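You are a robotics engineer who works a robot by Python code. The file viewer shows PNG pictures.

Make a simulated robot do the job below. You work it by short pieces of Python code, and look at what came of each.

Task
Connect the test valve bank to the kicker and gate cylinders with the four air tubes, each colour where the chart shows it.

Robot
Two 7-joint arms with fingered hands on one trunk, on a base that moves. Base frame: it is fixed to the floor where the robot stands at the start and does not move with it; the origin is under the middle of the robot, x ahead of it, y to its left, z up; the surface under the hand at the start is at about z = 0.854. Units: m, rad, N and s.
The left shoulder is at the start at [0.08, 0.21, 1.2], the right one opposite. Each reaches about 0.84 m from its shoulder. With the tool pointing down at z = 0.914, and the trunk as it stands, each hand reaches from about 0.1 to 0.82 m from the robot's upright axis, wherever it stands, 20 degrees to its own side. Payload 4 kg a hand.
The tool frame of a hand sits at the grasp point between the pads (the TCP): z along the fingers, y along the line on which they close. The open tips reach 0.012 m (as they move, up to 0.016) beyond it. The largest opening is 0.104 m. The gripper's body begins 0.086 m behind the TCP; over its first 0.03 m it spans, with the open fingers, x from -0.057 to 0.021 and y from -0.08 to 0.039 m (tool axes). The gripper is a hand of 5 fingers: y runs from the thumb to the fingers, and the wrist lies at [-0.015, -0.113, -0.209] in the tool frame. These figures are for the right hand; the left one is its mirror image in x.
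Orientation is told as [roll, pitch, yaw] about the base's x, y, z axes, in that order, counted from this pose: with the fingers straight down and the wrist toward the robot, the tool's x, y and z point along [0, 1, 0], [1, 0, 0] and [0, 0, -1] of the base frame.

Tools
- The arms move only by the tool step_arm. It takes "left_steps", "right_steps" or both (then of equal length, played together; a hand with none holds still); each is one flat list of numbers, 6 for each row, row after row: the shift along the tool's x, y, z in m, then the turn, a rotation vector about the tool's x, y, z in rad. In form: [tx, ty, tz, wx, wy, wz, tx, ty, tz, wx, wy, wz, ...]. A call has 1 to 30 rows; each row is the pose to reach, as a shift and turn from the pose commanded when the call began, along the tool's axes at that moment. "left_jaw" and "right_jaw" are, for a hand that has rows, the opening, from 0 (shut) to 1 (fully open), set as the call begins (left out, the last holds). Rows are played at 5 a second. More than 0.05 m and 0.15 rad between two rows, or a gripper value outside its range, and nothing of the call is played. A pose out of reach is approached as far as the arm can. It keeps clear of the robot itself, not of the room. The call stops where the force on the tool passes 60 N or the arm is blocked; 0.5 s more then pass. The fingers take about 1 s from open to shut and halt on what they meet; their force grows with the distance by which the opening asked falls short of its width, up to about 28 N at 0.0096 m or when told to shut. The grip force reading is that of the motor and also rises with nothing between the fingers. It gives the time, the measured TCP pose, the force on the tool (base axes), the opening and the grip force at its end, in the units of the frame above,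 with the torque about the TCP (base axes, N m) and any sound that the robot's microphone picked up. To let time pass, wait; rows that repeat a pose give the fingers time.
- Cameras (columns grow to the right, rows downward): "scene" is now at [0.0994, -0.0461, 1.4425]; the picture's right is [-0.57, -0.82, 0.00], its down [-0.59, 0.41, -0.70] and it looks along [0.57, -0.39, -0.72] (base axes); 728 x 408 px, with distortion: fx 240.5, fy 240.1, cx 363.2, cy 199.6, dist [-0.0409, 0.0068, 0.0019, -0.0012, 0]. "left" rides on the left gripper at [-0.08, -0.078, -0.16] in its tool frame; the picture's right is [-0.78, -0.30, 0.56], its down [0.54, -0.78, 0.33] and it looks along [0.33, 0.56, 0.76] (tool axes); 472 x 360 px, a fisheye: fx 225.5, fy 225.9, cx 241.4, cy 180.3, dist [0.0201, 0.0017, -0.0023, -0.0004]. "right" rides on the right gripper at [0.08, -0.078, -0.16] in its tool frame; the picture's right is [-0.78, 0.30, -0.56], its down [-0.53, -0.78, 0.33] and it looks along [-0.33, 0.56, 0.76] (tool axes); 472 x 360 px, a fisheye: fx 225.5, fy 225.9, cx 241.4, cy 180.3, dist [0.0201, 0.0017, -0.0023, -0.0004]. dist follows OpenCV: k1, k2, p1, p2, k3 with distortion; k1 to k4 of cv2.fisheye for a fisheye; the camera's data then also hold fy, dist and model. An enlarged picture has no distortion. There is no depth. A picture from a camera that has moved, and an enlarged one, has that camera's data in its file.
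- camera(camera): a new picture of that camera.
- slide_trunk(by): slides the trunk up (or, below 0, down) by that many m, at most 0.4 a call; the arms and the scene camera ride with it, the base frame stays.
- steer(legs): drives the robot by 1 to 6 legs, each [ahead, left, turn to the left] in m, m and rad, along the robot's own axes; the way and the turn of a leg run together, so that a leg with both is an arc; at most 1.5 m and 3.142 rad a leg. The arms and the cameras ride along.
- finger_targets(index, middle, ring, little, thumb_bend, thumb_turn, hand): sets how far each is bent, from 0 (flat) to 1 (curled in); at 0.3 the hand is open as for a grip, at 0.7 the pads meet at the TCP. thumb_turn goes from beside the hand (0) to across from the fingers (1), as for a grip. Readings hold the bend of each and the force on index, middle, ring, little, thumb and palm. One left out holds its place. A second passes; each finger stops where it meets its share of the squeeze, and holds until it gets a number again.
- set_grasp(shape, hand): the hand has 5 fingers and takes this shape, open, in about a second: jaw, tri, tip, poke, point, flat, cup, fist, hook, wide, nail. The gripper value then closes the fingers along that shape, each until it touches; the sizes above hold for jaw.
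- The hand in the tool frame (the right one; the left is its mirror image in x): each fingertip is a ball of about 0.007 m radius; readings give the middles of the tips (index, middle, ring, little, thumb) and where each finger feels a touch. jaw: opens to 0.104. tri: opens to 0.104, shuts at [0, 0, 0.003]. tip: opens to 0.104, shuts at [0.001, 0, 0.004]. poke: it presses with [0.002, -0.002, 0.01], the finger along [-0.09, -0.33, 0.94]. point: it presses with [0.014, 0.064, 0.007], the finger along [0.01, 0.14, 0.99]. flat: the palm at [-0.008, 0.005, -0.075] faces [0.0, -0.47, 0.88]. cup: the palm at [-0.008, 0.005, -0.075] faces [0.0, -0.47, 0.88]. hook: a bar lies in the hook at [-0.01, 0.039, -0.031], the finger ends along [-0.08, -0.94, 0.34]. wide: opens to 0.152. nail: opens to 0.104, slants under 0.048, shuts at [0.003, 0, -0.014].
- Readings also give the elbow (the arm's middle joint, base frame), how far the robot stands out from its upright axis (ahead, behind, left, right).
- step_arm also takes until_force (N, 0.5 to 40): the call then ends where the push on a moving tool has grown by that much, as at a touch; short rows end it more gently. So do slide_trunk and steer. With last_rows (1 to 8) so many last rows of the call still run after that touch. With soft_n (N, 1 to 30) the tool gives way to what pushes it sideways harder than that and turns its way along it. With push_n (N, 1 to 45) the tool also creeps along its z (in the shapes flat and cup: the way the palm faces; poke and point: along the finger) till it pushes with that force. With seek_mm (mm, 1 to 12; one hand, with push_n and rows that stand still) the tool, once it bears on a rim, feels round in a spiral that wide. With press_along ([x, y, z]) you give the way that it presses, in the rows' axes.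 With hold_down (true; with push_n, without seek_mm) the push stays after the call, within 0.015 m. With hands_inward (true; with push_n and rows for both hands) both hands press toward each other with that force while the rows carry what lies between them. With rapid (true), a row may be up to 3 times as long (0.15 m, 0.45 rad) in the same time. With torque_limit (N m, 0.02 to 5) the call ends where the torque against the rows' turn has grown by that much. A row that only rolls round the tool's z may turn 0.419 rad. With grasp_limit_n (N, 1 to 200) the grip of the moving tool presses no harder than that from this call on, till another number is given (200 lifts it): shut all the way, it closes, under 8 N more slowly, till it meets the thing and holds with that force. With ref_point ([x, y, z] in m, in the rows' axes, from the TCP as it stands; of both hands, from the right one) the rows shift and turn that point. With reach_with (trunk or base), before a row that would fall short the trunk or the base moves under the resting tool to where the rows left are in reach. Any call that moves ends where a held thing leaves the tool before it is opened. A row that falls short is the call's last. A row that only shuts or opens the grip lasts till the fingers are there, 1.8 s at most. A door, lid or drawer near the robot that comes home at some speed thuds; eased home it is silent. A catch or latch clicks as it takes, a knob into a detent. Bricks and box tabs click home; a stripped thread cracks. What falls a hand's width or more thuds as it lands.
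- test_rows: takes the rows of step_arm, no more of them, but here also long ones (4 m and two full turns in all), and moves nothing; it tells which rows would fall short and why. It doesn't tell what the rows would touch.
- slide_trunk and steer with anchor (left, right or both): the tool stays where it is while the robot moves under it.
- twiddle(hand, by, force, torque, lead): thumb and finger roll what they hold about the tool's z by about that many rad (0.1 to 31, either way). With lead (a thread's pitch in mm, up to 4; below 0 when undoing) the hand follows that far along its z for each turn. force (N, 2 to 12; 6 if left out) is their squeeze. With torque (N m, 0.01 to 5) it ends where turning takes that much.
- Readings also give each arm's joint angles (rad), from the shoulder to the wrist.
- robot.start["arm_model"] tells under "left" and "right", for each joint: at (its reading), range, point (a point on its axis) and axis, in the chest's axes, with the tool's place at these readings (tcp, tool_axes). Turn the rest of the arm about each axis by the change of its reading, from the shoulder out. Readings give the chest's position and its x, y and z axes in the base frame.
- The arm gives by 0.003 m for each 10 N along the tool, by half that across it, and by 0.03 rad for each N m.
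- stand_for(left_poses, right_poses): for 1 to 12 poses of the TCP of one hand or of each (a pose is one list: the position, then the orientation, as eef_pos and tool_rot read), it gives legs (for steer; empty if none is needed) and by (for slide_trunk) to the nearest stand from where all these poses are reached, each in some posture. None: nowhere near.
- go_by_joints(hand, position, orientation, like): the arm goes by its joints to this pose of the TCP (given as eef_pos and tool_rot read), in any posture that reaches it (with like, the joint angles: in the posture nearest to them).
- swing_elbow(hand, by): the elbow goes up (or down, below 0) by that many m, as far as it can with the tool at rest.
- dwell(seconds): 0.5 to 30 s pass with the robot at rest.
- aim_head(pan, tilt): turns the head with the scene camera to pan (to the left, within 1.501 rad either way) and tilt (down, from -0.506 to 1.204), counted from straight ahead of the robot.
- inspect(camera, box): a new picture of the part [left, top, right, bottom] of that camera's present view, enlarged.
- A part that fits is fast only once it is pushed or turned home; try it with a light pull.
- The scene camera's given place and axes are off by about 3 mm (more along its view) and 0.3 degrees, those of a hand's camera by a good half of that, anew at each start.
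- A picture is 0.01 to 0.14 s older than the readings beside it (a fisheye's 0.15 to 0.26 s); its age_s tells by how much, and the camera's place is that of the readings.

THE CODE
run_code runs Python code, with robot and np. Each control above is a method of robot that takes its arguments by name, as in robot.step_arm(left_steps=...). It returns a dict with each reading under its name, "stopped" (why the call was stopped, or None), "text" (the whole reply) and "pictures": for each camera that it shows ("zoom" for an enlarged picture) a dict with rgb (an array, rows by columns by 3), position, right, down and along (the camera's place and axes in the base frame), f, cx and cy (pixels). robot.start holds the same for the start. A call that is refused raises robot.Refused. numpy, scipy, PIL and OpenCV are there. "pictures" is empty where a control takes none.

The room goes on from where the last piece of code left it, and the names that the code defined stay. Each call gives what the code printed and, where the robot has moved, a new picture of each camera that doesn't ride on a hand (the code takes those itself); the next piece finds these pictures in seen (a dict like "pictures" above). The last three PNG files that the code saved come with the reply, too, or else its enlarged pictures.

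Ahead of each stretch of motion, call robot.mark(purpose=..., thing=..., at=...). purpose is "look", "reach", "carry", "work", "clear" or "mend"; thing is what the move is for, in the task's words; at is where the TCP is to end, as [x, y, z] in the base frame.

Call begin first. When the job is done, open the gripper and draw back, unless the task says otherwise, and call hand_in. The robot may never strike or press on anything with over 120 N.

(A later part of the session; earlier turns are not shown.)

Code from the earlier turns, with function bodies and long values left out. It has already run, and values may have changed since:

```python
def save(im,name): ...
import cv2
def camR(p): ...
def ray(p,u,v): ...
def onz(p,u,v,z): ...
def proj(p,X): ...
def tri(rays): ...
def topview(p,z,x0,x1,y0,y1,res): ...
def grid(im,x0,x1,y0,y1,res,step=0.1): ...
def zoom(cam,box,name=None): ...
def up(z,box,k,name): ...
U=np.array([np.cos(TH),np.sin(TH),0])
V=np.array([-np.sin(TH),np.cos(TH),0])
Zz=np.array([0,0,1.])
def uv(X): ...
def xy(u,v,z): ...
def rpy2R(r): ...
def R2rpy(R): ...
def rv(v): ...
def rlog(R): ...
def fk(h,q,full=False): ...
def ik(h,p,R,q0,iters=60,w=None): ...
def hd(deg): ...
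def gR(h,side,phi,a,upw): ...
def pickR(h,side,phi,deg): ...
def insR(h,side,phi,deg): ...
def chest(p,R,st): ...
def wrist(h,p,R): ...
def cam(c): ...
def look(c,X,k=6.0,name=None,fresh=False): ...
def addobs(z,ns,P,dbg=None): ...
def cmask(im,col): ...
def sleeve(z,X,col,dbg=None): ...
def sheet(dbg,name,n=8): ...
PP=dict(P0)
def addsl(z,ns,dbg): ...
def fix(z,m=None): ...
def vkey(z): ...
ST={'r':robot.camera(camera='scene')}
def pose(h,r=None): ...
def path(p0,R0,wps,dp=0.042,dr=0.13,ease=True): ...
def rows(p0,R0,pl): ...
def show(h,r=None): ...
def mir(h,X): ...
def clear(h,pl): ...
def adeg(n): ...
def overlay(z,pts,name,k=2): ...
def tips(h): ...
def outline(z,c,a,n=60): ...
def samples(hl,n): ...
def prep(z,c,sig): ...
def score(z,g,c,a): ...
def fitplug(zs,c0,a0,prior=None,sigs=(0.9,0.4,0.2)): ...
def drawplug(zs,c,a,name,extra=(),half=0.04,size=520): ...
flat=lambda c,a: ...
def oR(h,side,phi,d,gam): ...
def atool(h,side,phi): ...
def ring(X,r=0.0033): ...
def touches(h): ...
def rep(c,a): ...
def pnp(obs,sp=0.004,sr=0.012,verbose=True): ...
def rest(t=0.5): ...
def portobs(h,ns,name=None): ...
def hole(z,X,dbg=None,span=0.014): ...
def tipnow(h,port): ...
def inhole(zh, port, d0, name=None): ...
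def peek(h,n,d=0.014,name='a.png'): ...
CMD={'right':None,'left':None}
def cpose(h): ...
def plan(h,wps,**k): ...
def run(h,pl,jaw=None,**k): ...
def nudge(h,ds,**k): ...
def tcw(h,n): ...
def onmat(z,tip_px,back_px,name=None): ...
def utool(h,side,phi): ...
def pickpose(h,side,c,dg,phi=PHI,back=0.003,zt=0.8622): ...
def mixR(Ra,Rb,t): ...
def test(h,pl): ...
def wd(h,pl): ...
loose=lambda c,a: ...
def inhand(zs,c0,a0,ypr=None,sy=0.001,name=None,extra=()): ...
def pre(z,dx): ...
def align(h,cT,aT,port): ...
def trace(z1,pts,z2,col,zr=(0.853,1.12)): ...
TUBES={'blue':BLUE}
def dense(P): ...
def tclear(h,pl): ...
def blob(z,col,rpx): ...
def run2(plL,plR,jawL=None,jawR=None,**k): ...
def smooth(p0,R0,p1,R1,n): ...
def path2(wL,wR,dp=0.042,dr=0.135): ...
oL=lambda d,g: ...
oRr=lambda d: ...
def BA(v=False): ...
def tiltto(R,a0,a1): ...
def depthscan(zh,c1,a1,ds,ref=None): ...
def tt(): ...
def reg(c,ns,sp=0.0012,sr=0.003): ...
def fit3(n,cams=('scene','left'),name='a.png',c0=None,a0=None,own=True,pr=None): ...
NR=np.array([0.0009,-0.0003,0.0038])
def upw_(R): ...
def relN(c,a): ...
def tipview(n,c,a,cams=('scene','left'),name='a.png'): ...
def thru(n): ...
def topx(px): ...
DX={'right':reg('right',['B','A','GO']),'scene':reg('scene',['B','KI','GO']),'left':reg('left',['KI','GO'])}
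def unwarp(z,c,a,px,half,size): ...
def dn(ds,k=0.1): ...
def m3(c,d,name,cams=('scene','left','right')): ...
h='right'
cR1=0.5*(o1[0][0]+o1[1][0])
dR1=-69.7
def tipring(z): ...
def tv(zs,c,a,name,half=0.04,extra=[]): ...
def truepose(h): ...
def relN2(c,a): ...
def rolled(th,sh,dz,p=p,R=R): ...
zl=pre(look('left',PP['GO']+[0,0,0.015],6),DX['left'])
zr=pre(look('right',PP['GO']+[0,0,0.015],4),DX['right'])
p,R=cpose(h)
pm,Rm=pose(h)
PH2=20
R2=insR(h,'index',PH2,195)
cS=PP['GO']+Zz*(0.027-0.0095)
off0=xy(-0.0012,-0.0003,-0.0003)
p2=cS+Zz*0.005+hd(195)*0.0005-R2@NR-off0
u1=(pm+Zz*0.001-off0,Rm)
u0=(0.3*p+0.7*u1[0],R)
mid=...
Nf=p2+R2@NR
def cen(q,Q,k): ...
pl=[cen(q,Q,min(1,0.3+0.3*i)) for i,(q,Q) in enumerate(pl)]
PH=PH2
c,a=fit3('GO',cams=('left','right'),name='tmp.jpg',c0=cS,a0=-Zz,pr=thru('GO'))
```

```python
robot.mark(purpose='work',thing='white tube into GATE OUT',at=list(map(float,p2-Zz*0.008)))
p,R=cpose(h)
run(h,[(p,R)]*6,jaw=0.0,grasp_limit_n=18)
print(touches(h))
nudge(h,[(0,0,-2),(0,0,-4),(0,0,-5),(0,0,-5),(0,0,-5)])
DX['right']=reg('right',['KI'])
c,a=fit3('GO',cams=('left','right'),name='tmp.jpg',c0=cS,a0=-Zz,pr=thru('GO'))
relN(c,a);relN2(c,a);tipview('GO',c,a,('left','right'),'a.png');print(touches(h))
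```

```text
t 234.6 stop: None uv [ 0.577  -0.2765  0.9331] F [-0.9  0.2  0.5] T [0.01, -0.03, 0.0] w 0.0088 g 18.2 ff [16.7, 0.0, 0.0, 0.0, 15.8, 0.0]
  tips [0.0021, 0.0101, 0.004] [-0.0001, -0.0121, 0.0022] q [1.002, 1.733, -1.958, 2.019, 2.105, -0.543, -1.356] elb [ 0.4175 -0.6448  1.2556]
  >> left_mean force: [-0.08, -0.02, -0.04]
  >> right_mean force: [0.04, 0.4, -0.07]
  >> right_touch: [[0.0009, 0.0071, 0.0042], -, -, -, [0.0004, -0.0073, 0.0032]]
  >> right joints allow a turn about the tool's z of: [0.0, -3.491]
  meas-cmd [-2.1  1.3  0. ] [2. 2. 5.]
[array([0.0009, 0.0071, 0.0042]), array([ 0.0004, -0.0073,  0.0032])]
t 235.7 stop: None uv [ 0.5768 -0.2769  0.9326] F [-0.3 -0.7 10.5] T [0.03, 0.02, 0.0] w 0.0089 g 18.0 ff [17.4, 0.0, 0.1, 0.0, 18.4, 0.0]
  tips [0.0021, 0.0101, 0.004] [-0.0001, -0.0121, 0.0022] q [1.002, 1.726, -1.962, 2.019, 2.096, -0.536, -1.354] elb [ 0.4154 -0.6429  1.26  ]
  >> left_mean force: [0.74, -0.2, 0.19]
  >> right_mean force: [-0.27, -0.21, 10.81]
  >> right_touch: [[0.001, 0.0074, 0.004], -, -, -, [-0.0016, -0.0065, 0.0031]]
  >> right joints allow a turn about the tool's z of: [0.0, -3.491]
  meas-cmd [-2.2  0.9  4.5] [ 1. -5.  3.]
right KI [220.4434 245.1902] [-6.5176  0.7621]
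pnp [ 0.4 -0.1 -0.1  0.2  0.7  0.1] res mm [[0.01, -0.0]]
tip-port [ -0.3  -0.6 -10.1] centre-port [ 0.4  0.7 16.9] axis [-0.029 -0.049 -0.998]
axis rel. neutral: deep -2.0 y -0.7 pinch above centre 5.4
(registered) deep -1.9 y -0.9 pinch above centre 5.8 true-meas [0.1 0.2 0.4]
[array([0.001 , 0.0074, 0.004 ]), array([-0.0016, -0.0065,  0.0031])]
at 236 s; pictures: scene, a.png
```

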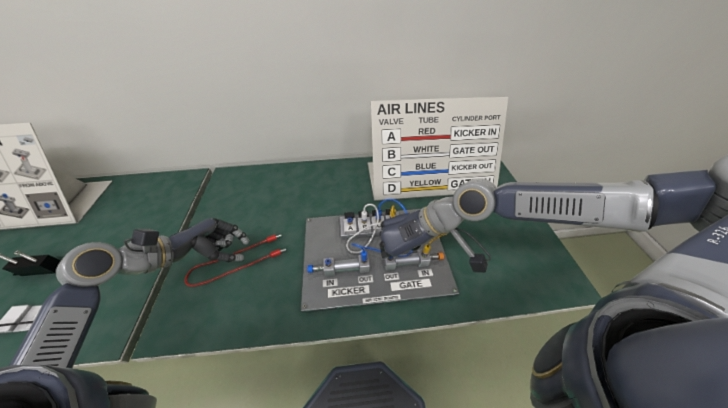

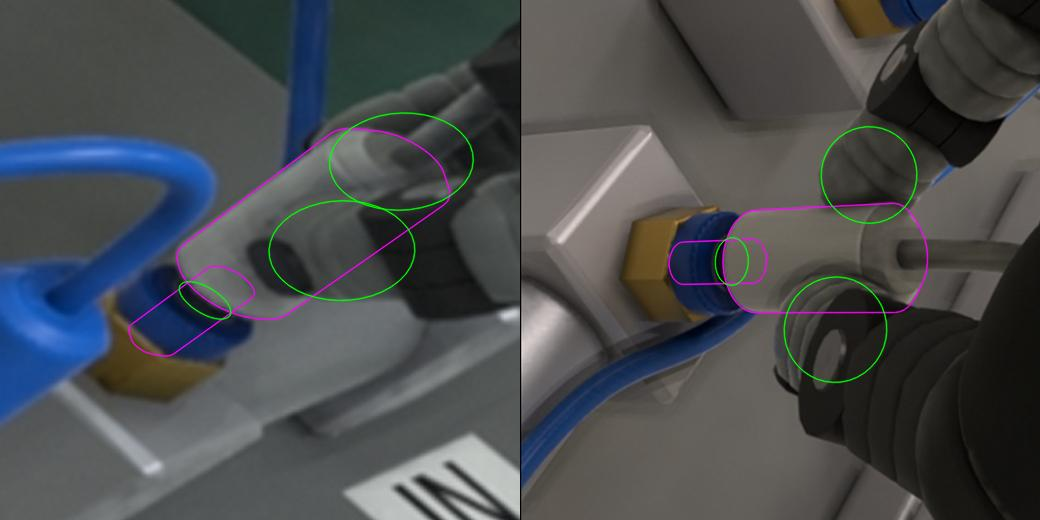

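```python
nudge(h,[(0.02*d,-0.06*d,-d) for d in (1,3,5.5,8,10,10,10)],jaw=0.0,grasp_limit_n=27)
zl=pre(look('left',PP['GO']+[0,0,0.015],6),DX['left']);zr=pre(look('right',PP['GO']+[0,0,0.015],4),DX['right'])
drawplug([zl,zr],PP['GO']+Zz*0.013,-Zz,'a.png',[ring(PP['GO'])],0.035,size=700)
print([np.round(uv(t-PP['GO'])*1000,1) for t in tips(h)])
```

```text
t 237.3 stop: None uv [ 0.5764 -0.2785  0.926 ] F [-1.7 -1.9 21.3] T [0.05, 0.01, -0.04] w 0.0093 g 27.0 ff [26.8, 0.0, 0.0, 0.1, 30.2, 0.1]
  tips [0.0014, 0.01, 0.0025] [-0.001, -0.0111, 0.0022] q [1.002, 1.709, -1.979, 2.014, 2.079, -0.525, -1.36] elb [ 0.4157 -0.6411  1.252 ]
  >> left_mean force: [-0.21, 0.3, 0.13]
  >> right_mean force: [-3.1, -1.61, 20.62]
  >> right_touch: [[0.0003, 0.0069, 0.0033], -, -, -, [-0.0009, -0.0078, 0.0028]]
  >> right joints allow a turn about the tool's z of: [0.175, -3.665]
  >> heard: snap
  meas-cmd [-2.8 -0.1  7.9] [ 4. -7.  1.]
[array([-5.4,  9.2, 16.8]), array([  2.1, -10.6,  17.9])]
at 237 s; pictures: scene, a.png
```

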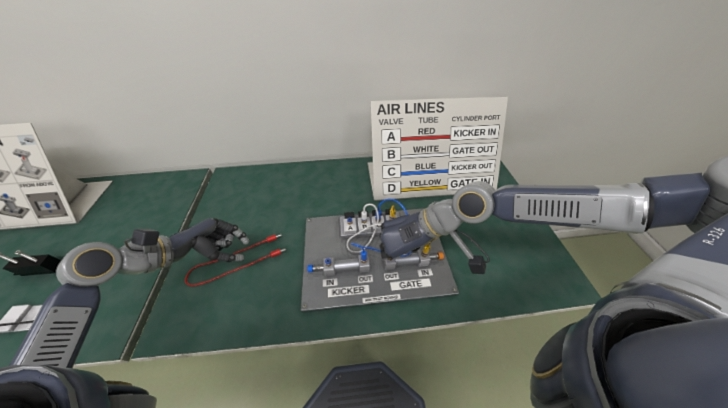

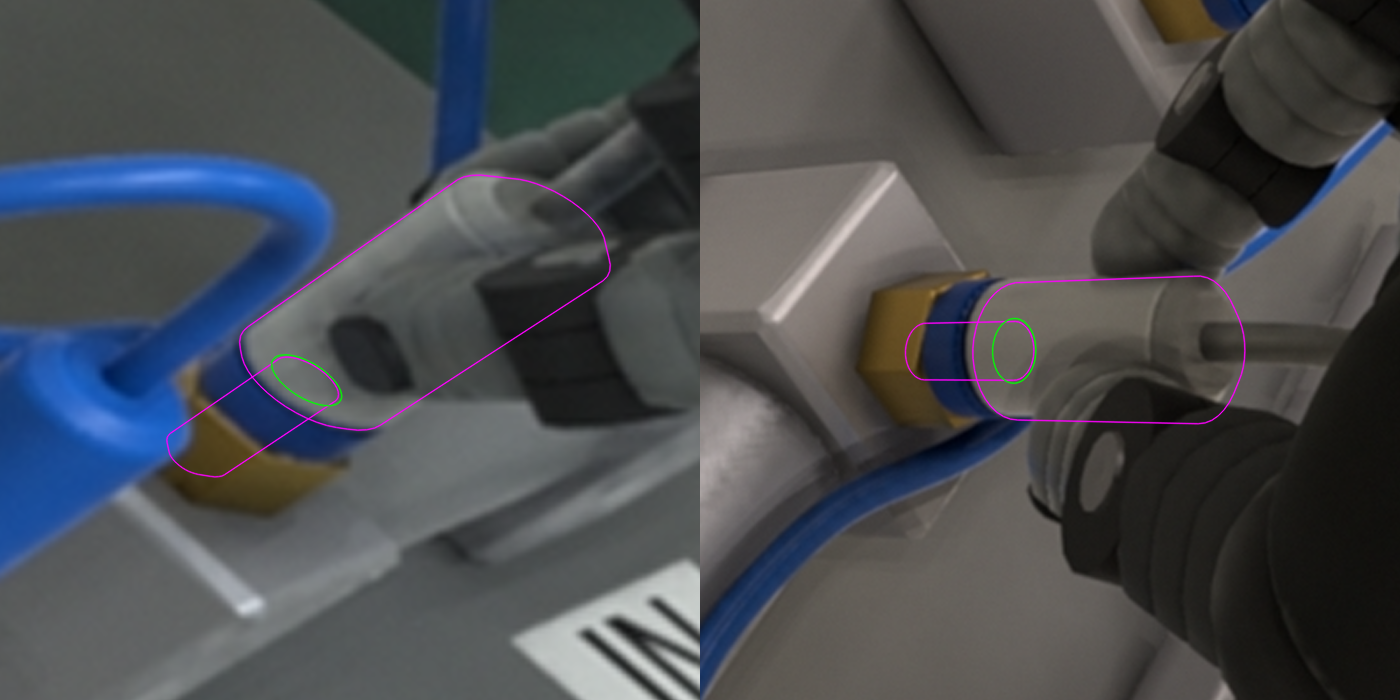

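```python
pm,Rm=pose(h);pc,Rc=cpose(h)
p0=pm-off0+Zz*0.0005
RPk=insR('right','index',55,210);pPk=xy(0.53,-0.39,1.05)
rel=[(0.3*pc+0.7*p0,Rc),(p0,Rc),(p0,Rc),(p0+hd(195)*0.003+Zz*0.001,Rc)]
out=path(*rel[-1],[(p0+hd(195)*0.024+Zz*0.018,mixR(Rc,RPk,0.08)),(xy(0.535,-0.315,1.005),mixR(Rc,RPk,0.5)),(pPk,RPk)],dr=0.11)
plR=rel+out+[out[-1]]*2
clear('right',plR);tclear('right',plR);wd('right',plR)
pgL,RgL=pickpose('left','index',cR1,dR1,48,back=0.003,zt=0.861)
pL,RL=cpose('left')
mv=path(pL,RL,[(xy(0.672,0.05,0.925),mixR(RL,RgL,0.8)),(pgL+Zz*0.03,RgL)],dp=0.025,dr=0.08)
plL=[(pL,RL)]*(len(plR)-2-len(mv))+mv+[mv[-1]]*2
print(len(plL),len(plR));clear('left',plL+[(pgL,RgL)]);print(run2(plL,plR,test=True))
for ps in (120,135,150,165):
    for ph in (48,20):
        Ri=insR('left','index',ph,ps);pi_=PP['A']+Zz*0.018-Ri@mir('left',NR)
        print('A psi',ps,ph,robot.test_rows(left_steps=rows(pL,RL,[(pi_+Zz*0.1,Ri),(pi_,Ri)]))['text'].split('\n')[0][:200])
```

```text
14 rows {'table': (0.089, 'idxPIP', 0), 'wall': (0.419, 'wrist', 0), 'chart': (0.198, 'wrist', 0), 'valves': (0.091, 'ringDIP', 0), 'cyl': (0.032, 'idxPIP', 0)}
 tube blue (0.017, 'thtip', 0)
 tube yellow (0.039, 'thumb', 0)
wrist-shoulder [0.29, 0.29, 0.29, 0.28, 0.26, 0.24, 0.22, 0.22, 0.22, 0.22, 0.24, 0.25, 0.25, 0.25]
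14 14
15 rows {'table': (0.012, 'litDIP', 14), 'wall': (0.299, 'idxPIP', 14), 'chart': (0.338, 'idxPIP', 14), 'valves': (0.208, 'thumb', 14), 'cyl': (0.123, 'thumb', 14)}
every row is in reach
left fingertips at the last pose, as now bent (base frame): [[0.683, -0.191, 0.888], [0.657, -0.151, 0.92], [0.654, -0.133, 0.916], [0.652, -0.121, 0.913], [0.64, -0.191, 0.889]]
right fingertips at the last pose, as now bent (base frame): [[0.366, -0.535, 1.048], [0.324, -0.556, 1.091], [0.329, -0.557, 1.108], [0.332, -0.558, 1.121], [0.37, -0.556, 1.05]]
A psi 120 48 every row is in reach
A psi 120 20 every row is in reach
A psi 135 48 every row is in reach
A psi 135 20 every row is in reach
A psi 150 48 every row is in reach
A psi 150 20 every row is in reach
A psi 165 48 every row is in reach
A psi 165 20 every row is in reach
at 237 s; pictures: scene
```

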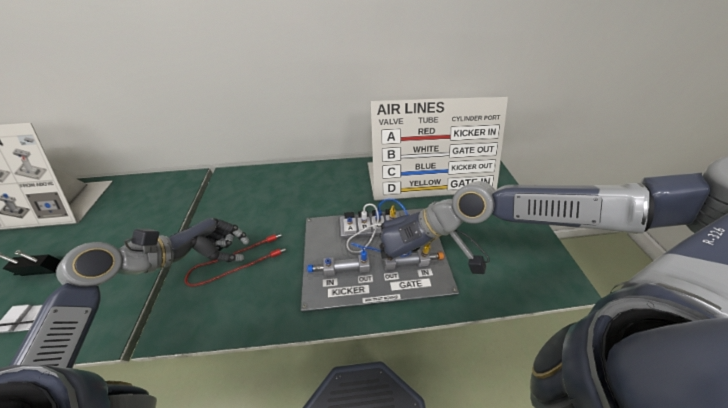

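```python
robot.mark(purpose='clear',thing='white tube at GATE OUT',at=list(map(float,pPk)))
run('right',plR,jaw=0.26)
zS=look('scene',xy(0.63,-0.23,0.9),4.0,'a.png')
zL=look('left',xy(0.63,-0.22,0.92),3.0,'b.png')
zR=look('right',xy(0.64,-0.19,0.92),3.0,'c.png')
```

```text
t 240.4 stop: None uv [ 0.5289 -0.3912  1.0517] F [-0.6  0.7 -0.3] T [-0.02, 0.01, 0.03] w 0.0276 g 0.0 ff [0.1, 0.0, 0.0, 0.0, 0.0, 0.0]
  tips [0.001, 0.0212, 0.004] [-0.0003, -0.0215, 0.0032] q [1.841, 1.012, -1.321, 2.133, 2.136, -1.464, -2.128] elb [ 0.1857 -0.6216  1.0403]
  >> left_mean force: [-0.02, -0.01, -0.08]
  >> right_mean force: [-0.21, -0.64, -0.07]
  >> right joints allow a turn about the tool's z of: [2.094, -1.745]
  meas-cmd [-1.1 -1.2  1.7] [-4.  5.  7.]
at 240 s; pictures: scene, a.png, b.png, c.png
```

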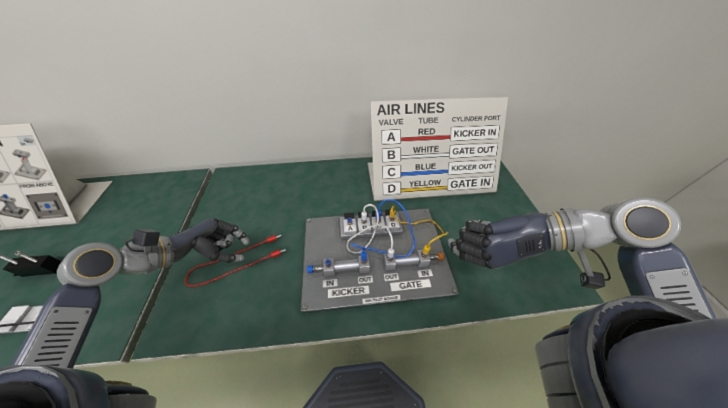

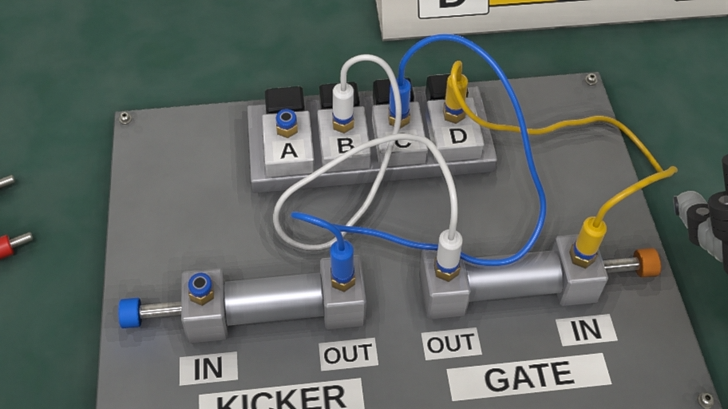

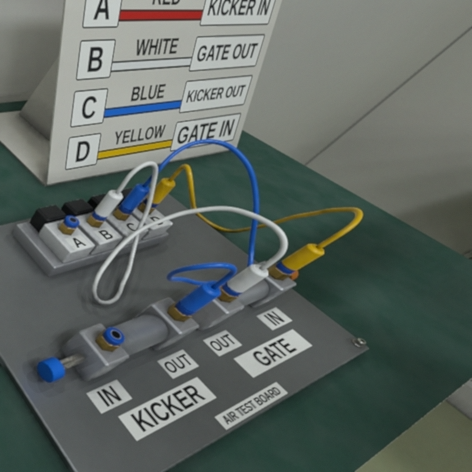

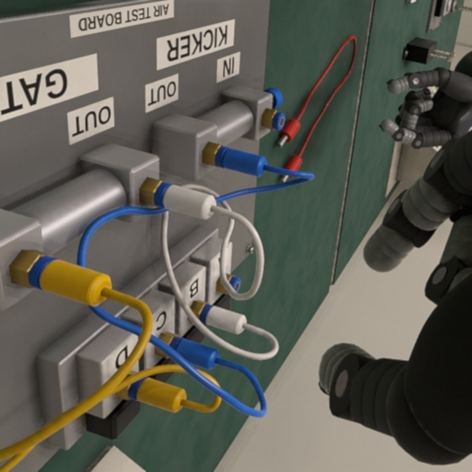

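```python
sp=[(344,80),(348,62),(367,56),(388,72),(398,110),(391,150),(373,190),(350,225),(325,246),(297,244),(278,222),(285,195),(320,172),(360,150),(400,137),(430,145),(450,180),(453,220)]
lp=[(121,191),(135,170),(150,164),(157,172),(148,205),(135,245),(127,275),(116,298),(104,303),(95,292),(103,268),(125,242),(160,222),(200,210),(240,211),(275,225),(285,242),(277,258),(266,266)]
lp=np.array(lp,float);tl=np.linspace(0,len(lp)-1,600);LP=np.c_[np.interp(tl,np.arange(len(lp)),lp[:,0]),np.interp(tl,np.arange(len(lp)),lp[:,1])]
fS,fL=fix(zS),fix(zL);RLs=[ray(fL,*q) for q in LP]
W=[];k0=0
for i,q in enumerate(sp):
    r1=ray(fS,*q);exp=i/(len(sp)-1)*599
    cand=[(tri([r1,RLs[k]]),k) for k in range(max(k0,int(exp-110),0),min(600,int(exp+110)))]
    (X,e),k=min(cand,key=lambda t:t[0][1][0]+abs(t[1]-exp)*1e-5);k0=k;W.append(X);print(q,k,np.round(uv(X),3),round(e[0]*1000,1))
TUBES['white']=np.array([PP['B']+Zz*0.013]+W+[PP['GO']+Zz*0.013])
im=zR['rgb'].copy()
for nm,P in TUBES.items():
    cv2.polylines(im,[np.round(proj(fix(zR),np.array(P))).astype(np.int32)],False,(255,0,255),1)
save(cv2.resize(im,None,fx=1.5,fy=1.5),'a.png')
```

```text
(344, 80) 11 [ 0.698 -0.225  0.943] 0.1
(348, 62) 57 [ 0.695 -0.228  0.965] 0.0
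(367, 56) 66 [ 0.7   -0.241  0.963] 0.9
(388, 72) 102 [ 0.694 -0.254  0.953] 0.2
(398, 110) 131 [ 0.683 -0.261  0.924] 0.0
(391, 150) 155 [ 0.668 -0.255  0.9  ] 0.2
(373, 190) 182 [ 0.649 -0.241  0.881] 0.2
(350, 225) 213 [ 0.632 -0.223  0.866] 0.1
(325, 246) 271 [ 0.628 -0.205  0.848] 0.0
(297, 244) 271 [ 0.622 -0.186  0.865] 0.0
(278, 222) 305 [ 0.631 -0.174  0.88 ] 0.1
(285, 195) 333 [ 0.642 -0.18   0.896] 0.2
(320, 172) 488 [ 0.593 -0.201  0.994] 0.1
(360, 150) 488 [ 0.603 -0.224  0.988] 5.9
(400, 137) 488 [ 0.611 -0.249  0.98 ] 9.6
(430, 145) 488 [ 0.612 -0.268  0.971] 7.2
(450, 180) 501 [ 0.6   -0.278  0.964] 0.1
(453, 220) 557 [ 0.581 -0.278  0.949] 0.0
at 240 s; pictures: a.png
```

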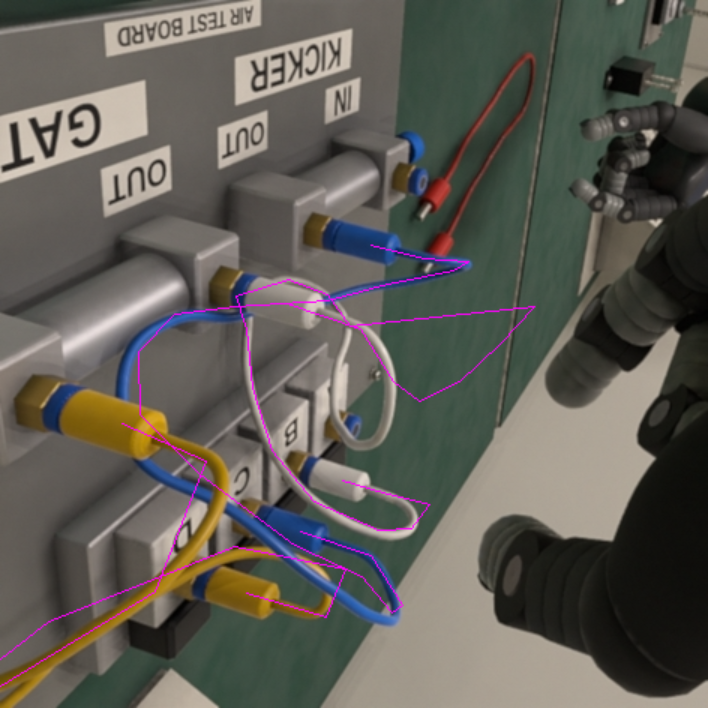

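```python
for i,(lo,hi) in zip((12,13,14,15),((335,400),(360,430),(390,460),(420,490))):
    r1=ray(fS,*sp[i]);(X,e),k=min([(tri([r1,RLs[k]]),k) for k in range(lo,hi)],key=lambda t:t[0][1][0]);W[i]=X;print(k,np.round(uv(X),3),round(e[0]*1000,1))
W[8]=0.5*(W[7]+W[9])
TUBES['white']=np.array([PP['B']+Zz*0.013]+W+[PP['GO']+Zz*0.013])
h='left';PH=48;at=atool(h,'index',PH);ut=utool(h,'index',PH)
robot.mark(purpose='reach',thing='first end of the red tube',at=list(map(float,pgL)))
run(h,mv+[mv[-1]]*2,jaw=0.26)
zl=look('left',cR1,4);zs_=look('scene',cR1,6);zr=look('right',cR1,6)
c_,a_=fitplug([zl],cR1,hd(dR1),flat);dd=float(np.degrees(np.arctan2(a_@V,a_@U)));print(uv(c_),dd,uv(cR1))
tv([zl,zs_,zr],c_,a_,'a.png',0.06)
```

```text
357 [ 0.652 -0.205  0.904] 0.1
388 [ 0.655 -0.232  0.921] 0.0
432 [ 0.643 -0.255  0.95 ] 0.2
454 [ 0.632 -0.272  0.954] 0.0
t 242.5 stop: None uv [0.6866 0.0442 0.8903] F [-0.5  0.5 -0.2] T [0.02, -0.02, -0.03] w 0.0273 g 0.0 ff [0.1, 0.1, 0.0, 0.0, 0.0, 0.0]
  tips [0.0005, 0.0212, 0.0038] [-0.0007, -0.0228, 0.0029] q [1.623, 0.67, -1.67, 1.876, 0.848, -0.826, 0.775] elb [0.2438 0.2195 0.9682]
  >> left_mean force: [-0.26, -0.36, 0.09]
  >> right_mean force: [0.2, 0.31, 0.04]
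  >> left joints allow a turn about the tool's z of: [0.349, -2.443]
  meas-cmd [-2.7 -1.6 -0.7] [-0.  1. -1.]
[0.6891 0.0403 0.858 ] -69.7922889405062 [0.6908 0.0401 0.858 ]
at 243 s; pictures: scene, a.png
```

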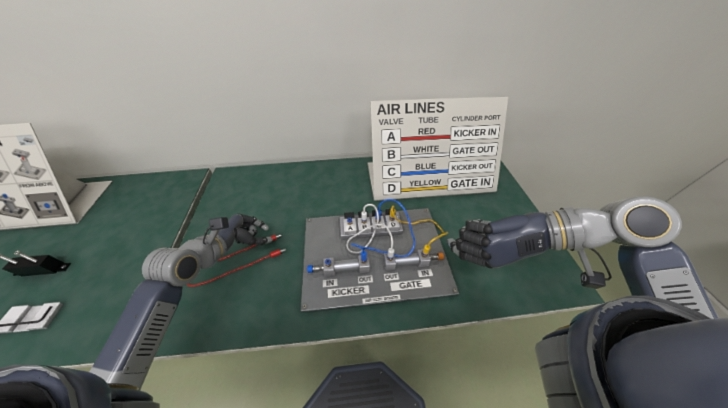

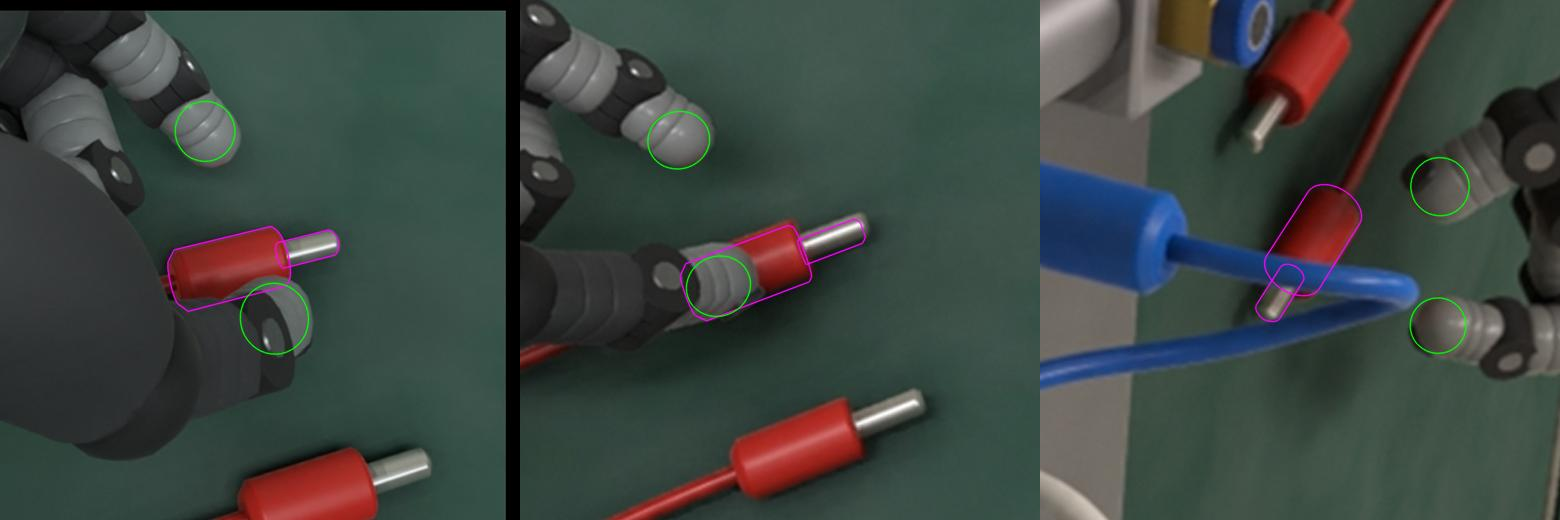

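```python
off=pose(h)[0]-cpose(h)[0]
pg,Rg=pickpose(h,'index',c_,dR1,PH,back=0.003,zt=0.861)
pt=pg-off*np.array([1,1,0.3])
run(h,[(pt+Zz*0.019,Rg),(pt+Zz*0.006,Rg),(pt+Zz*0.001,Rg),(pt,Rg),(pt,Rg),(pt,Rg)])
p,R=pose(h)
zl=look('left',cR1,4);zs_=look('scene',cR1,6)
c_,a_=fitplug([zl],cR1,hd(dR1),flat);print(uv(c_),uv(a_))
ct=R.T@(c_-p)-mir(h,NR);print('rel N along/y/up',np.round([ct@at*1000,ct[1]*1000,ct@ut*1000],1))
tv([zl,zs_],c_,a_,'a.png');print([np.round(uv(t),4) for t in tips(h)])
```

```text
t 243.8 stop: None uv [0.6872 0.0475 0.8612] F [0.2 0.2 1.4] T [-0.01, 0.02, 0.0] w 0.0276 g 0.0 ff [0.1, 0.0, 0.1, 0.1, 1.4, 0.0]
  tips [0.0005, 0.0212, 0.0038] [-0.0016, -0.0223, 0.0031] q [1.658, 0.651, -1.735, 1.808, 0.864, -0.745, 0.71] elb [0.2395 0.2172 0.9641]
  >> left_mean force: [-0.4, 0.17, 2.83]
  >> left_touch: [-, -, -, -, [0.0053, -0.0249, 0.0116]]
  >> right_mean force: [0.14, -0.28, -0.25]
  >> left joints allow a turn about the tool's z of: [0.349, -2.618]
  meas-cmd [-3. -0. -0.] [-3.  1. -3.]
[0.6897 0.0399 0.858 ] [ 0.345  -0.9386  0.0002]
rel N along/y/up [ 4.8  0.1 -1. ]
[array([0.7078, 0.0528, 0.858 ]), array([0.6674, 0.0368, 0.86  ])]
at 244 s; pictures: scene, a.png
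```

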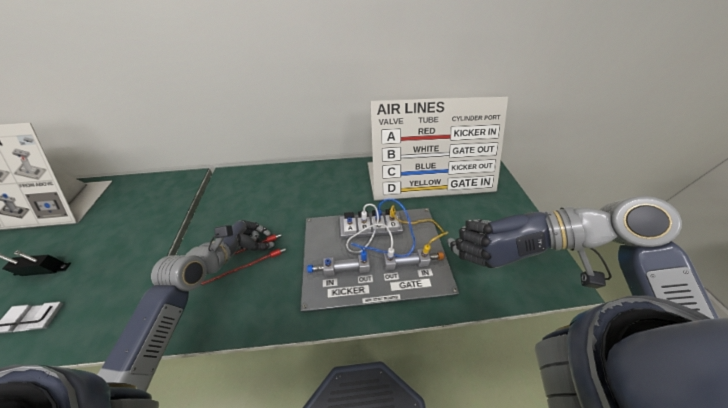

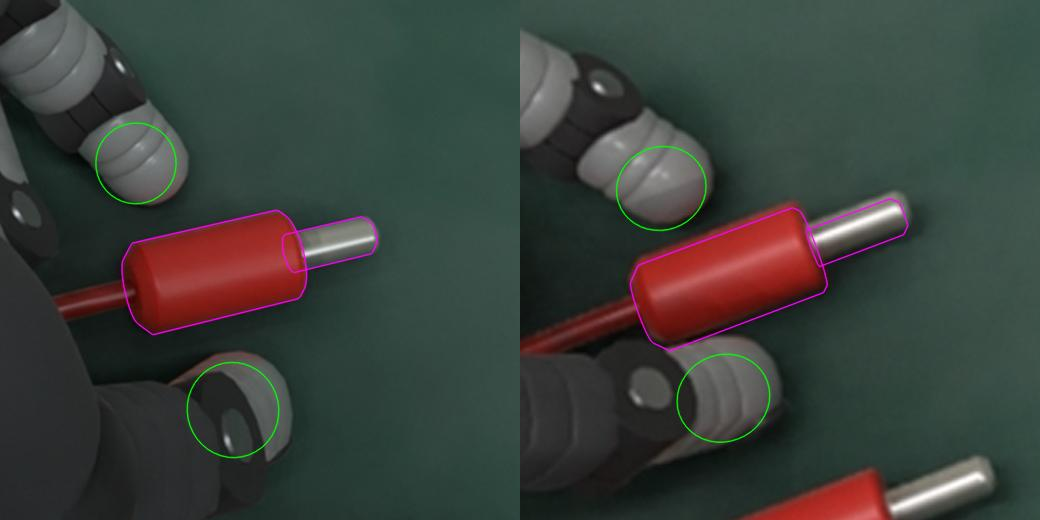

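```python
pc,Rc=cpose(h)
run(h,[(pc+hd(dR1)*0.001,Rc)]*7,jaw=0.0,grasp_limit_n=10)
p,R=pose(h)
zl=look('left',cR1,4);zs_=look('scene',cR1,6)
cT,aT=inhand([zl,zs_],R.T@(c_-p),R.T@a_)
ct=cT-mir(h,NR);print('rel N along/y/up',np.round([ct@at*1000,ct[1]*1000,ct@ut*1000],1))
tv([zl,zs_],p+R@cT,R@aT,'a.png');print([np.round(uv(t),4) for t in tips(h)])
for ps in (120,135,150,165):
  for ph in (48,20):
    Ri=insR(h,'index',ph,ps);pi_=PP['A']+Zz*0.016-Ri@mir(h,NR)
    print('psi',ps,ph,end=' ');clear(h,[(pi_,Ri)]);tclear(h,[(pi_,Ri)])
```

```text
t 245.7 stop: None uv [0.6873 0.046  0.86  ] F [0.6 0.8 2.4] T [0.03, 0.01, -0.01] w 0.0105 g 4.0 ff [3.2, 0.1, 0.1, 0.0, 4.6, 0.1]
  tips [-0.0013, 0.0124, 0.0038] [-0.0013, -0.012, 0.0031] q [1.658, 0.648, -1.737, 1.81, 0.855, -0.747, 0.714] elb [0.2429 0.2168 0.9615]
  >> left_mean force: [-0.21, 0.22, 1.61]
  >> left_touch: [[0.0, 0.007, 0.0055], -, -, -, [0.0005, -0.0081, 0.0048]]
  >> right_mean force: [0.06, -0.08, 0.15]
  >> left joints allow a turn about the tool's z of: [0.349, -2.618]
  meas-cmd [-3.2 -0.7 -1.2] [-0.  1. -1.]
centre along 5.3 y -1.0 up -1.2  axis y -0.051 up 0.077 score [np.float64(0.59), np.float64(0.55)] touch up/y/along [array([-4.1,  7. ,  3.7]), array([-3.9, -8.1,  2.8])]
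rel N along/y/up [ 2.1 -0.7  1. ]
[array([0.7002, 0.047 , 0.858 ]), array([0.6771, 0.039 , 0.8586])]
psi 120 48 1 rows {'table': (0.079, 'idxPIP', 0), 'wall': (0.248, 'wrist', 0), 'chart': (0.138, 'litDIP', 0), 'valves': (0.023, 'idxPIP', 0), 'cyl': (0.055, 'idxPIP', 0)}
 tube blue (0.045, 'idxPIP', 0)
 tube yellow (0.104, 'idxtip', 0)
 tube white (0.026, 'idxDIP', 0)
psi 120 20 1 rows {'table': (0.091, 'idxPIP', 0), 'wall': (0.203, 'wrist', 0), 'chart': (0.108, 'palm', 0), 'valves': (0.034, 'idxPIP', 0), 'cyl': (0.066, 'idxPIP', 0)}
 tube blue (0.051, 'idxPIP', 0)
 tube yellow (0.093, 'litDIP', 0)
 tube white (0.021, 'ringDIP', 0)
psi 135 48 1 rows {'table': (0.079, 'idxPIP', 0), 'wall': (0.297, 'wrist', 0), 'chart': (0.138, 'litDIP', 0), 'valves': (0.023, 'idxPIP', 0), 'cyl': (0.054, 'idxPIP', 0)}
 tube blue (0.036, 'idxMCP', 0)
 tube yellow (0.098, 'idxDIP', 0)
 tube white (0.022, 'idxtip', 0)
psi 135 20 1 rows {'table': (0.091, 'idxPIP', 0), 'wall': (0.233, 'wrist', 0), 'chart': (0.106, 'litDIP', 0), 'valves': (0.034, 'idxPIP', 0), 'cyl': (0.068, 'idxPIP', 0)}
 tube blue (0.052, 'idxPIP', 0)
 tube yellow (0.086, 'midPIP', 0)
 tube white (0.02, 'ringDIP', 0)
psi 150 48 1 rows {'table': (0.079, 'idxPIP', 0), 'wall': (0.333, 'thumb', 0), 'chart': (0.137, 'litDIP', 0), 'valves': (0.022, 'idxPIP', 0), 'cyl': (0.054, 'cam', 0)}
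 tube blue (0.025, 'idxMCP', 0)
 tube yellow (0.091, 'idxPIP', 0)
 tube white (0.019, 'idxtip', 0)
psi 150 20 1 rows {'table': (0.091, 'idxPIP', 0), 'wall': (0.266, 'wrist', 0), 'chart': (0.104, 'litDIP', 0), 'valves': (0.034, 'idxPIP', 0), 'cyl': (0.071, 'idxPIP', 0)}
 tube blue (0.051, 'midPIP', 0)
 tube yellow (0.079, 'midPIP', 0)
 tube white (0.015, 'midPIP', 0)
psi 165 48 1 rows {'table': (0.079, 'idxPIP', 0), 'wall': (0.333, 'litDIP', 0), 'chart': (0.135, 'litDIP', 0), 'valves': (0.022, 'idxPIP', 0), 'cyl': (0.043, 'cam', 0)}
 tube blue (0.024, 'idxMCP', 0)
 tube yellow (0.08, 'idxPIP', 0)
 tube white (0.014, 'idxDIP', 0)
psi 165 20 1 rows {'table': (0.091, 'idxPIP', 0), 'wall': (0.299, 'wrist', 0), 'chart': (0.101, 'litMCP', 0), 'valves': (0.034, 'idxPIP', 0), 'cyl': (0.077, 'idxPIP', 0)}
 tube blue (0.044, 'midPIP', 0)
 tube yellow (0.074, 'idxPIP', 0)
 tube white (0.007, 'midPIP', 0)
at 246 s; pictures: scene, a.png
```

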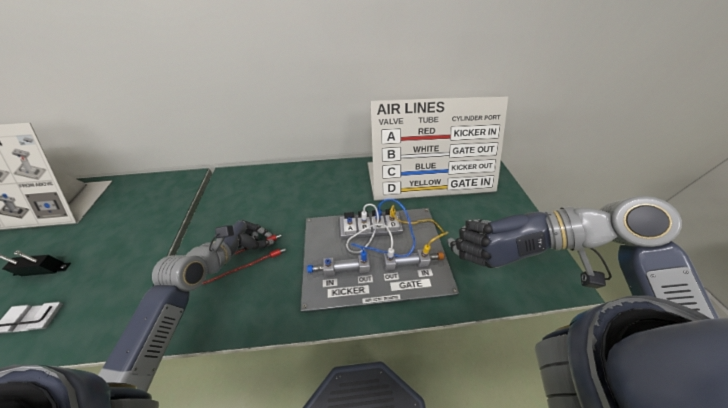

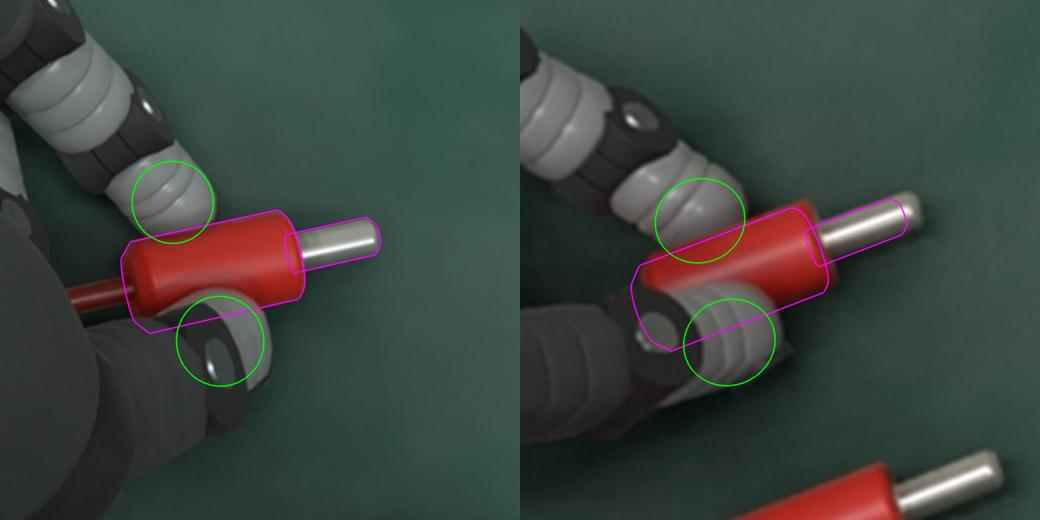

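```python
c_,a_=fitplug([zl],cR1,hd(dR1),flat);cT=R.T@(c_-p);aT=R.T@a_
ct=cT-mir(h,NR);print('rel N along/y/up',np.round([ct@at*1000,ct[1]*1000,ct@ut*1000],1))
pc,Rc=cpose(h);PS=138
Ri=insR(h,'index',PH,PS);ph_=PP['A']+Zz*0.016-Ri@(cT+0.027*aT)
wl=[(pc+Zz*0.033+hd(dR1)*0.006,oR(h,'index',PH,286,6)),
    (xy(0.705,-0.03,0.96),oR(h,'index',PH,252,36)),
    (xy(0.708,-0.105,1.005),oR(h,'index',PH,196,68)),
    (xy(0.701,-0.168,0.995),oR(h,'index',PH,147,87)),
    (ph_,Ri)]
pl=plan(h,wl,dr=0.14);pl+=[pl[-1]]*2
clear(h,pl);tclear(h,pl);wd(h,pl);print(test(h,pl))
```

```text
rel N along/y/up [ 2.4 -0.4  0.2]
26 rows {'table': (0.036, 'litDIP', 0), 'wall': (0.272, 'litMCP', 9), 'chart': (0.138, 'litDIP', 25), 'valves': (0.052, 'idxPIP', 25), 'cyl': (0.073, 'idxPIP', 25)}
 tube blue (0.05, 'idxMCP', 25)
 tube yellow (0.091, 'idxDIP', 23)
 tube white (0.021, 'idxtip', 23)
wrist-shoulder [0.33, 0.32, 0.32, 0.32, 0.33, 0.33, 0.34, 0.34, 0.34, 0.34, 0.34, 0.34, 0.34, 0.33, 0.33, 0.33, 0.33, 0.34, 0.34, 0.35, 0.36, 0.38, 0.39, 0.4, 0.4, 0.4]
every row is in reach
left fingertips at the last pose, as now bent (base frame): [[0.582, -0.417, 0.951], [0.577, -0.376, 0.997], [0.583, -0.38, 1.014], [0.585, -0.382, 1.026], [0.602, -0.404, 0.951]]
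at 246 s; pictures: scene
```

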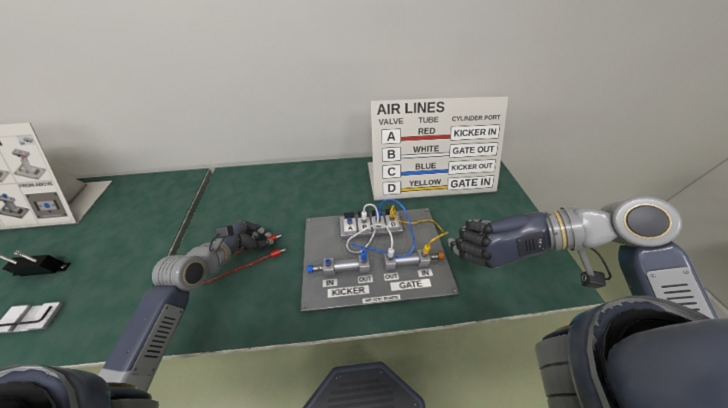

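```python
robot.mark(purpose='carry',thing='red tube to valve A',at=list(map(float,ph_)))
run(h,pl)
z=look('scene',xy(0.66,-0.05,0.9),2.5,'a.png')
save(cam('left')['rgb'],'b.png')
z=look('right',xy(0.68,-0.1,0.92),3,'c.png')
```

```text
t 251.2 stop: None uv [ 0.6941 -0.186   0.9545] F [0.1 0.5 0.1] T [0.0, -0.04, 0.03] w 0.0105 g 4.5 ff [3.9, 0.0, 0.0, 0.1, 4.0, 0.0]
  tips [-0.0013, 0.0124, 0.0038] [-0.0013, -0.012, 0.0031] q [0.693, 1.093, -1.421, 1.555, 1.827, -0.981, -1.991] elb [0.4652 0.2179 1.0591]
  >> left_mean force: [-0.19, -0.08, -0.09]
  >> left_touch: [[0.0, 0.0068, 0.0041], -, -, -, [0.0, -0.0054, 0.0042]]
  >> right_mean force: [-0.31, 0.3, -0.16]
  >> left joints allow a turn about the tool's z of: [3.665, -1.745]
  meas-cmd [-2.4 -1.3 -0.7] [ 5.  3. -0.]
at 251 s; pictures: scene, a.png, b.png, c.png
```

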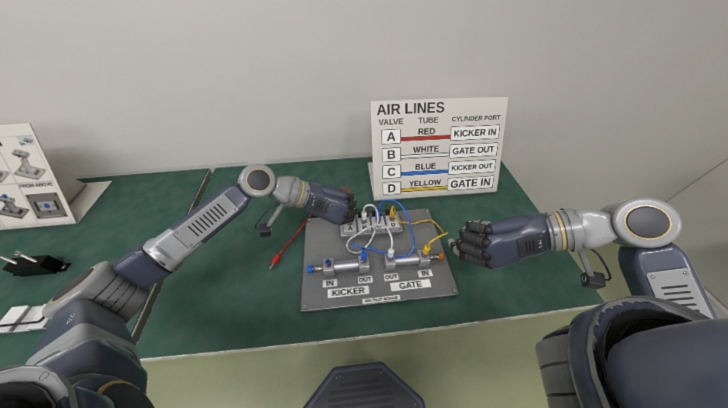

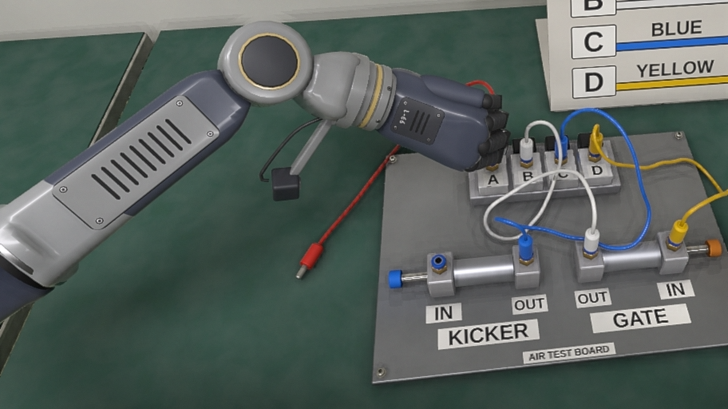

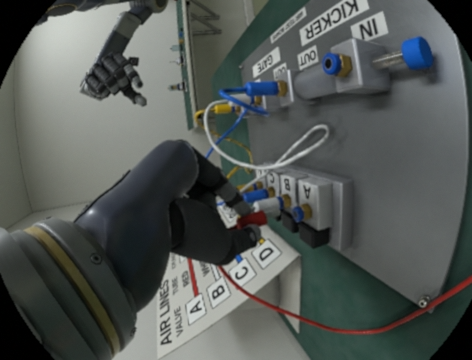

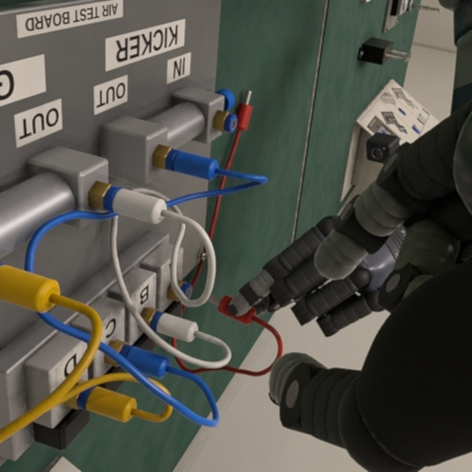

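```python
DX['left']=reg('left',['A','KI']);DX['right']=reg('right',['KI'])
c,a=fit3('A',cams=('left','right'),name='a.png')
relN(c,a);relN2(c,a)
for cc in ('left','right'):
    z=pre(look(cc,c+0.008*a,6),DX[cc]);print(cc,round(score(fix(z),prep(z,c,0.2),c,a),2))
zs=[pre(look(k,PP['A']+Zz*0.02,4.5),DX[k]) for k in ('left','right','scene')]
drawplug(zs,c,a,'b.png',[ring(PP['A'])],0.045,size=520)
```

```text
left A [219.0297 221.2206] [-2.2688 -4.0635]
left KI [197.7652 268.7088] [-4.8056  0.0799]
pnp [-0.5 -0.2  0.2  0.6 -1.2  0.7] res mm [[-0.04, -0.01], [0.03, 0.01]]
right KI [243.6169 239.7739] [-2.3459 -3.1601]
pnp [-0.2  0.3 -0.  -0.7 -0.5 -0.2] res mm [[-0.01, 0.01]]
tip-port [-5.2 -2.9 15.6] centre-port [-2.  -4.5 42.4] axis [-0.118  0.06  -0.991]
axis rel. neutral: deep -2.6 y 1.1 pinch above centre 2.0
(registered) deep -2.6 y 0.5 pinch above centre 2.6 true-meas [-0.4 -0.5  0.6]
left 0.56
right 0.42
at 251 s; pictures: a.png, b.png
```

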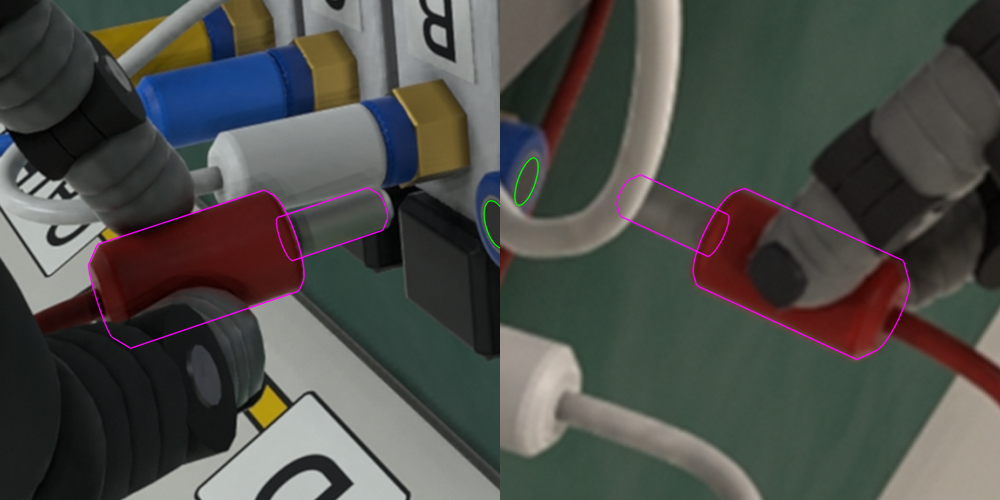

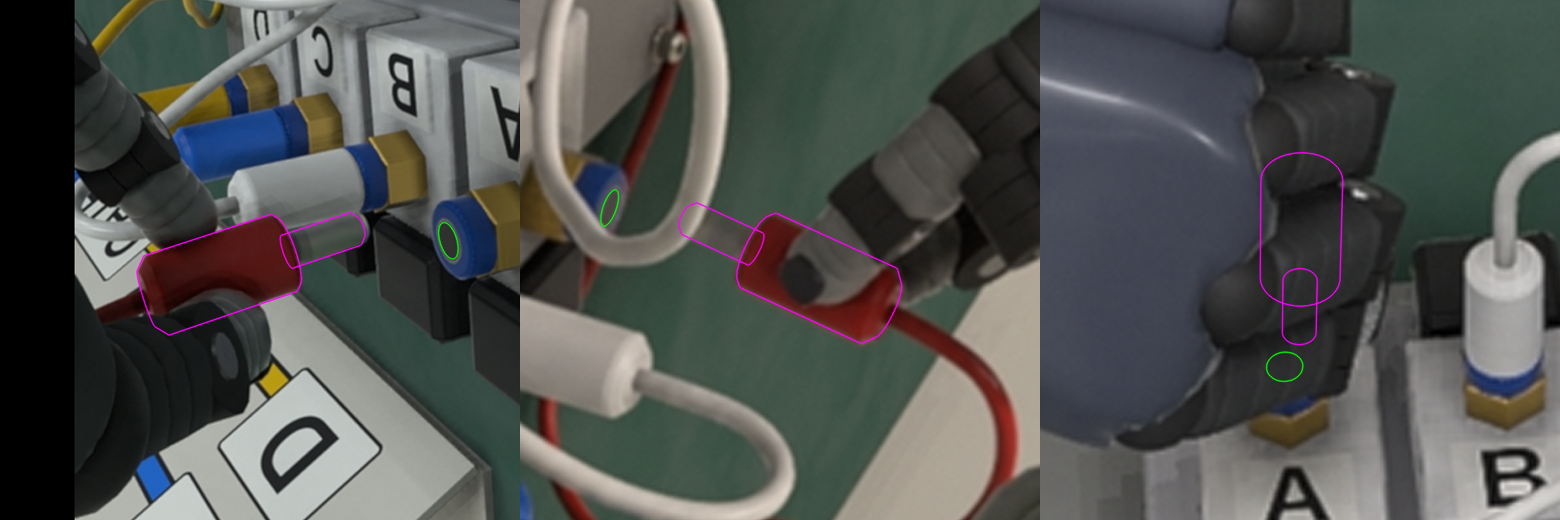

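```python
p,R=pose(h);cT=R.T@(c-p);aT=R.T@a
CMD[h]=None
A_=align(h,cT,aT,PP['A'])
pm=0.4*p+0.6*A_(0.006)[0]
run(h,[(pm,mixR(R,A_(0)[1],0.6)),A_(0.005),A_(0.0025),A_(0.0025),A_(0.0025)])
print(tipnow(h,PP['A']))
DX['left']=reg('left',['KI'])
c,a=fit3('A',cams=('left','right'),name='a.png')
relN(c,a);relN2(c,a)
```

```text
t 252.3 stop: None uv [ 0.6957 -0.1804  0.942 ] F [-1.   0.2 -0.1] T [0.0, 0.0, 0.01] w 0.0105 g 4.2 ff [3.8, 0.0, 0.0, 0.0, 4.0, 0.0]
  tips [-0.0013, 0.0124, 0.0038] [-0.0013, -0.012, 0.0031] q [0.771, 0.974, -1.442, 1.587, 1.78, -0.922, -2.164] elb [0.4354 0.2255 1.0331]
  >> left_mean force: [0.53, 0.05, 0.15]
  >> left_touch: [[0.0, 0.0074, 0.0046], -, -, -, [0.0002, -0.0061, 0.0042]]
  >> right_mean force: [0.17, -0.07, 0.0]
  >> left joints allow a turn about the tool's z of: [3.665, -4.712]
  meas-cmd [0.3 0.7 1. ] [-2. -3.  0.]
[0.4 0.7 3.5]
left KI [198.2221 280.6233] [-13.8228  13.4913]
pnp [ 0.2 -0.9 -0.6  1.   0.2 -0. ] res mm [[0.01, -0.03]]
tip-port [ 1.8 -0.   2. ] centre-port [ 1.8  0.2 29. ] axis [ 0.001 -0.006 -1.   ]
axis rel. neutral: deep -4.1 y 0.5 pinch above centre 3.6
(registered) deep -5.2 y 0.1 pinch above centre 3.1 true-meas [-1.1  0.4 -0.4]
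at 252 s; pictures: scene, a.png
```

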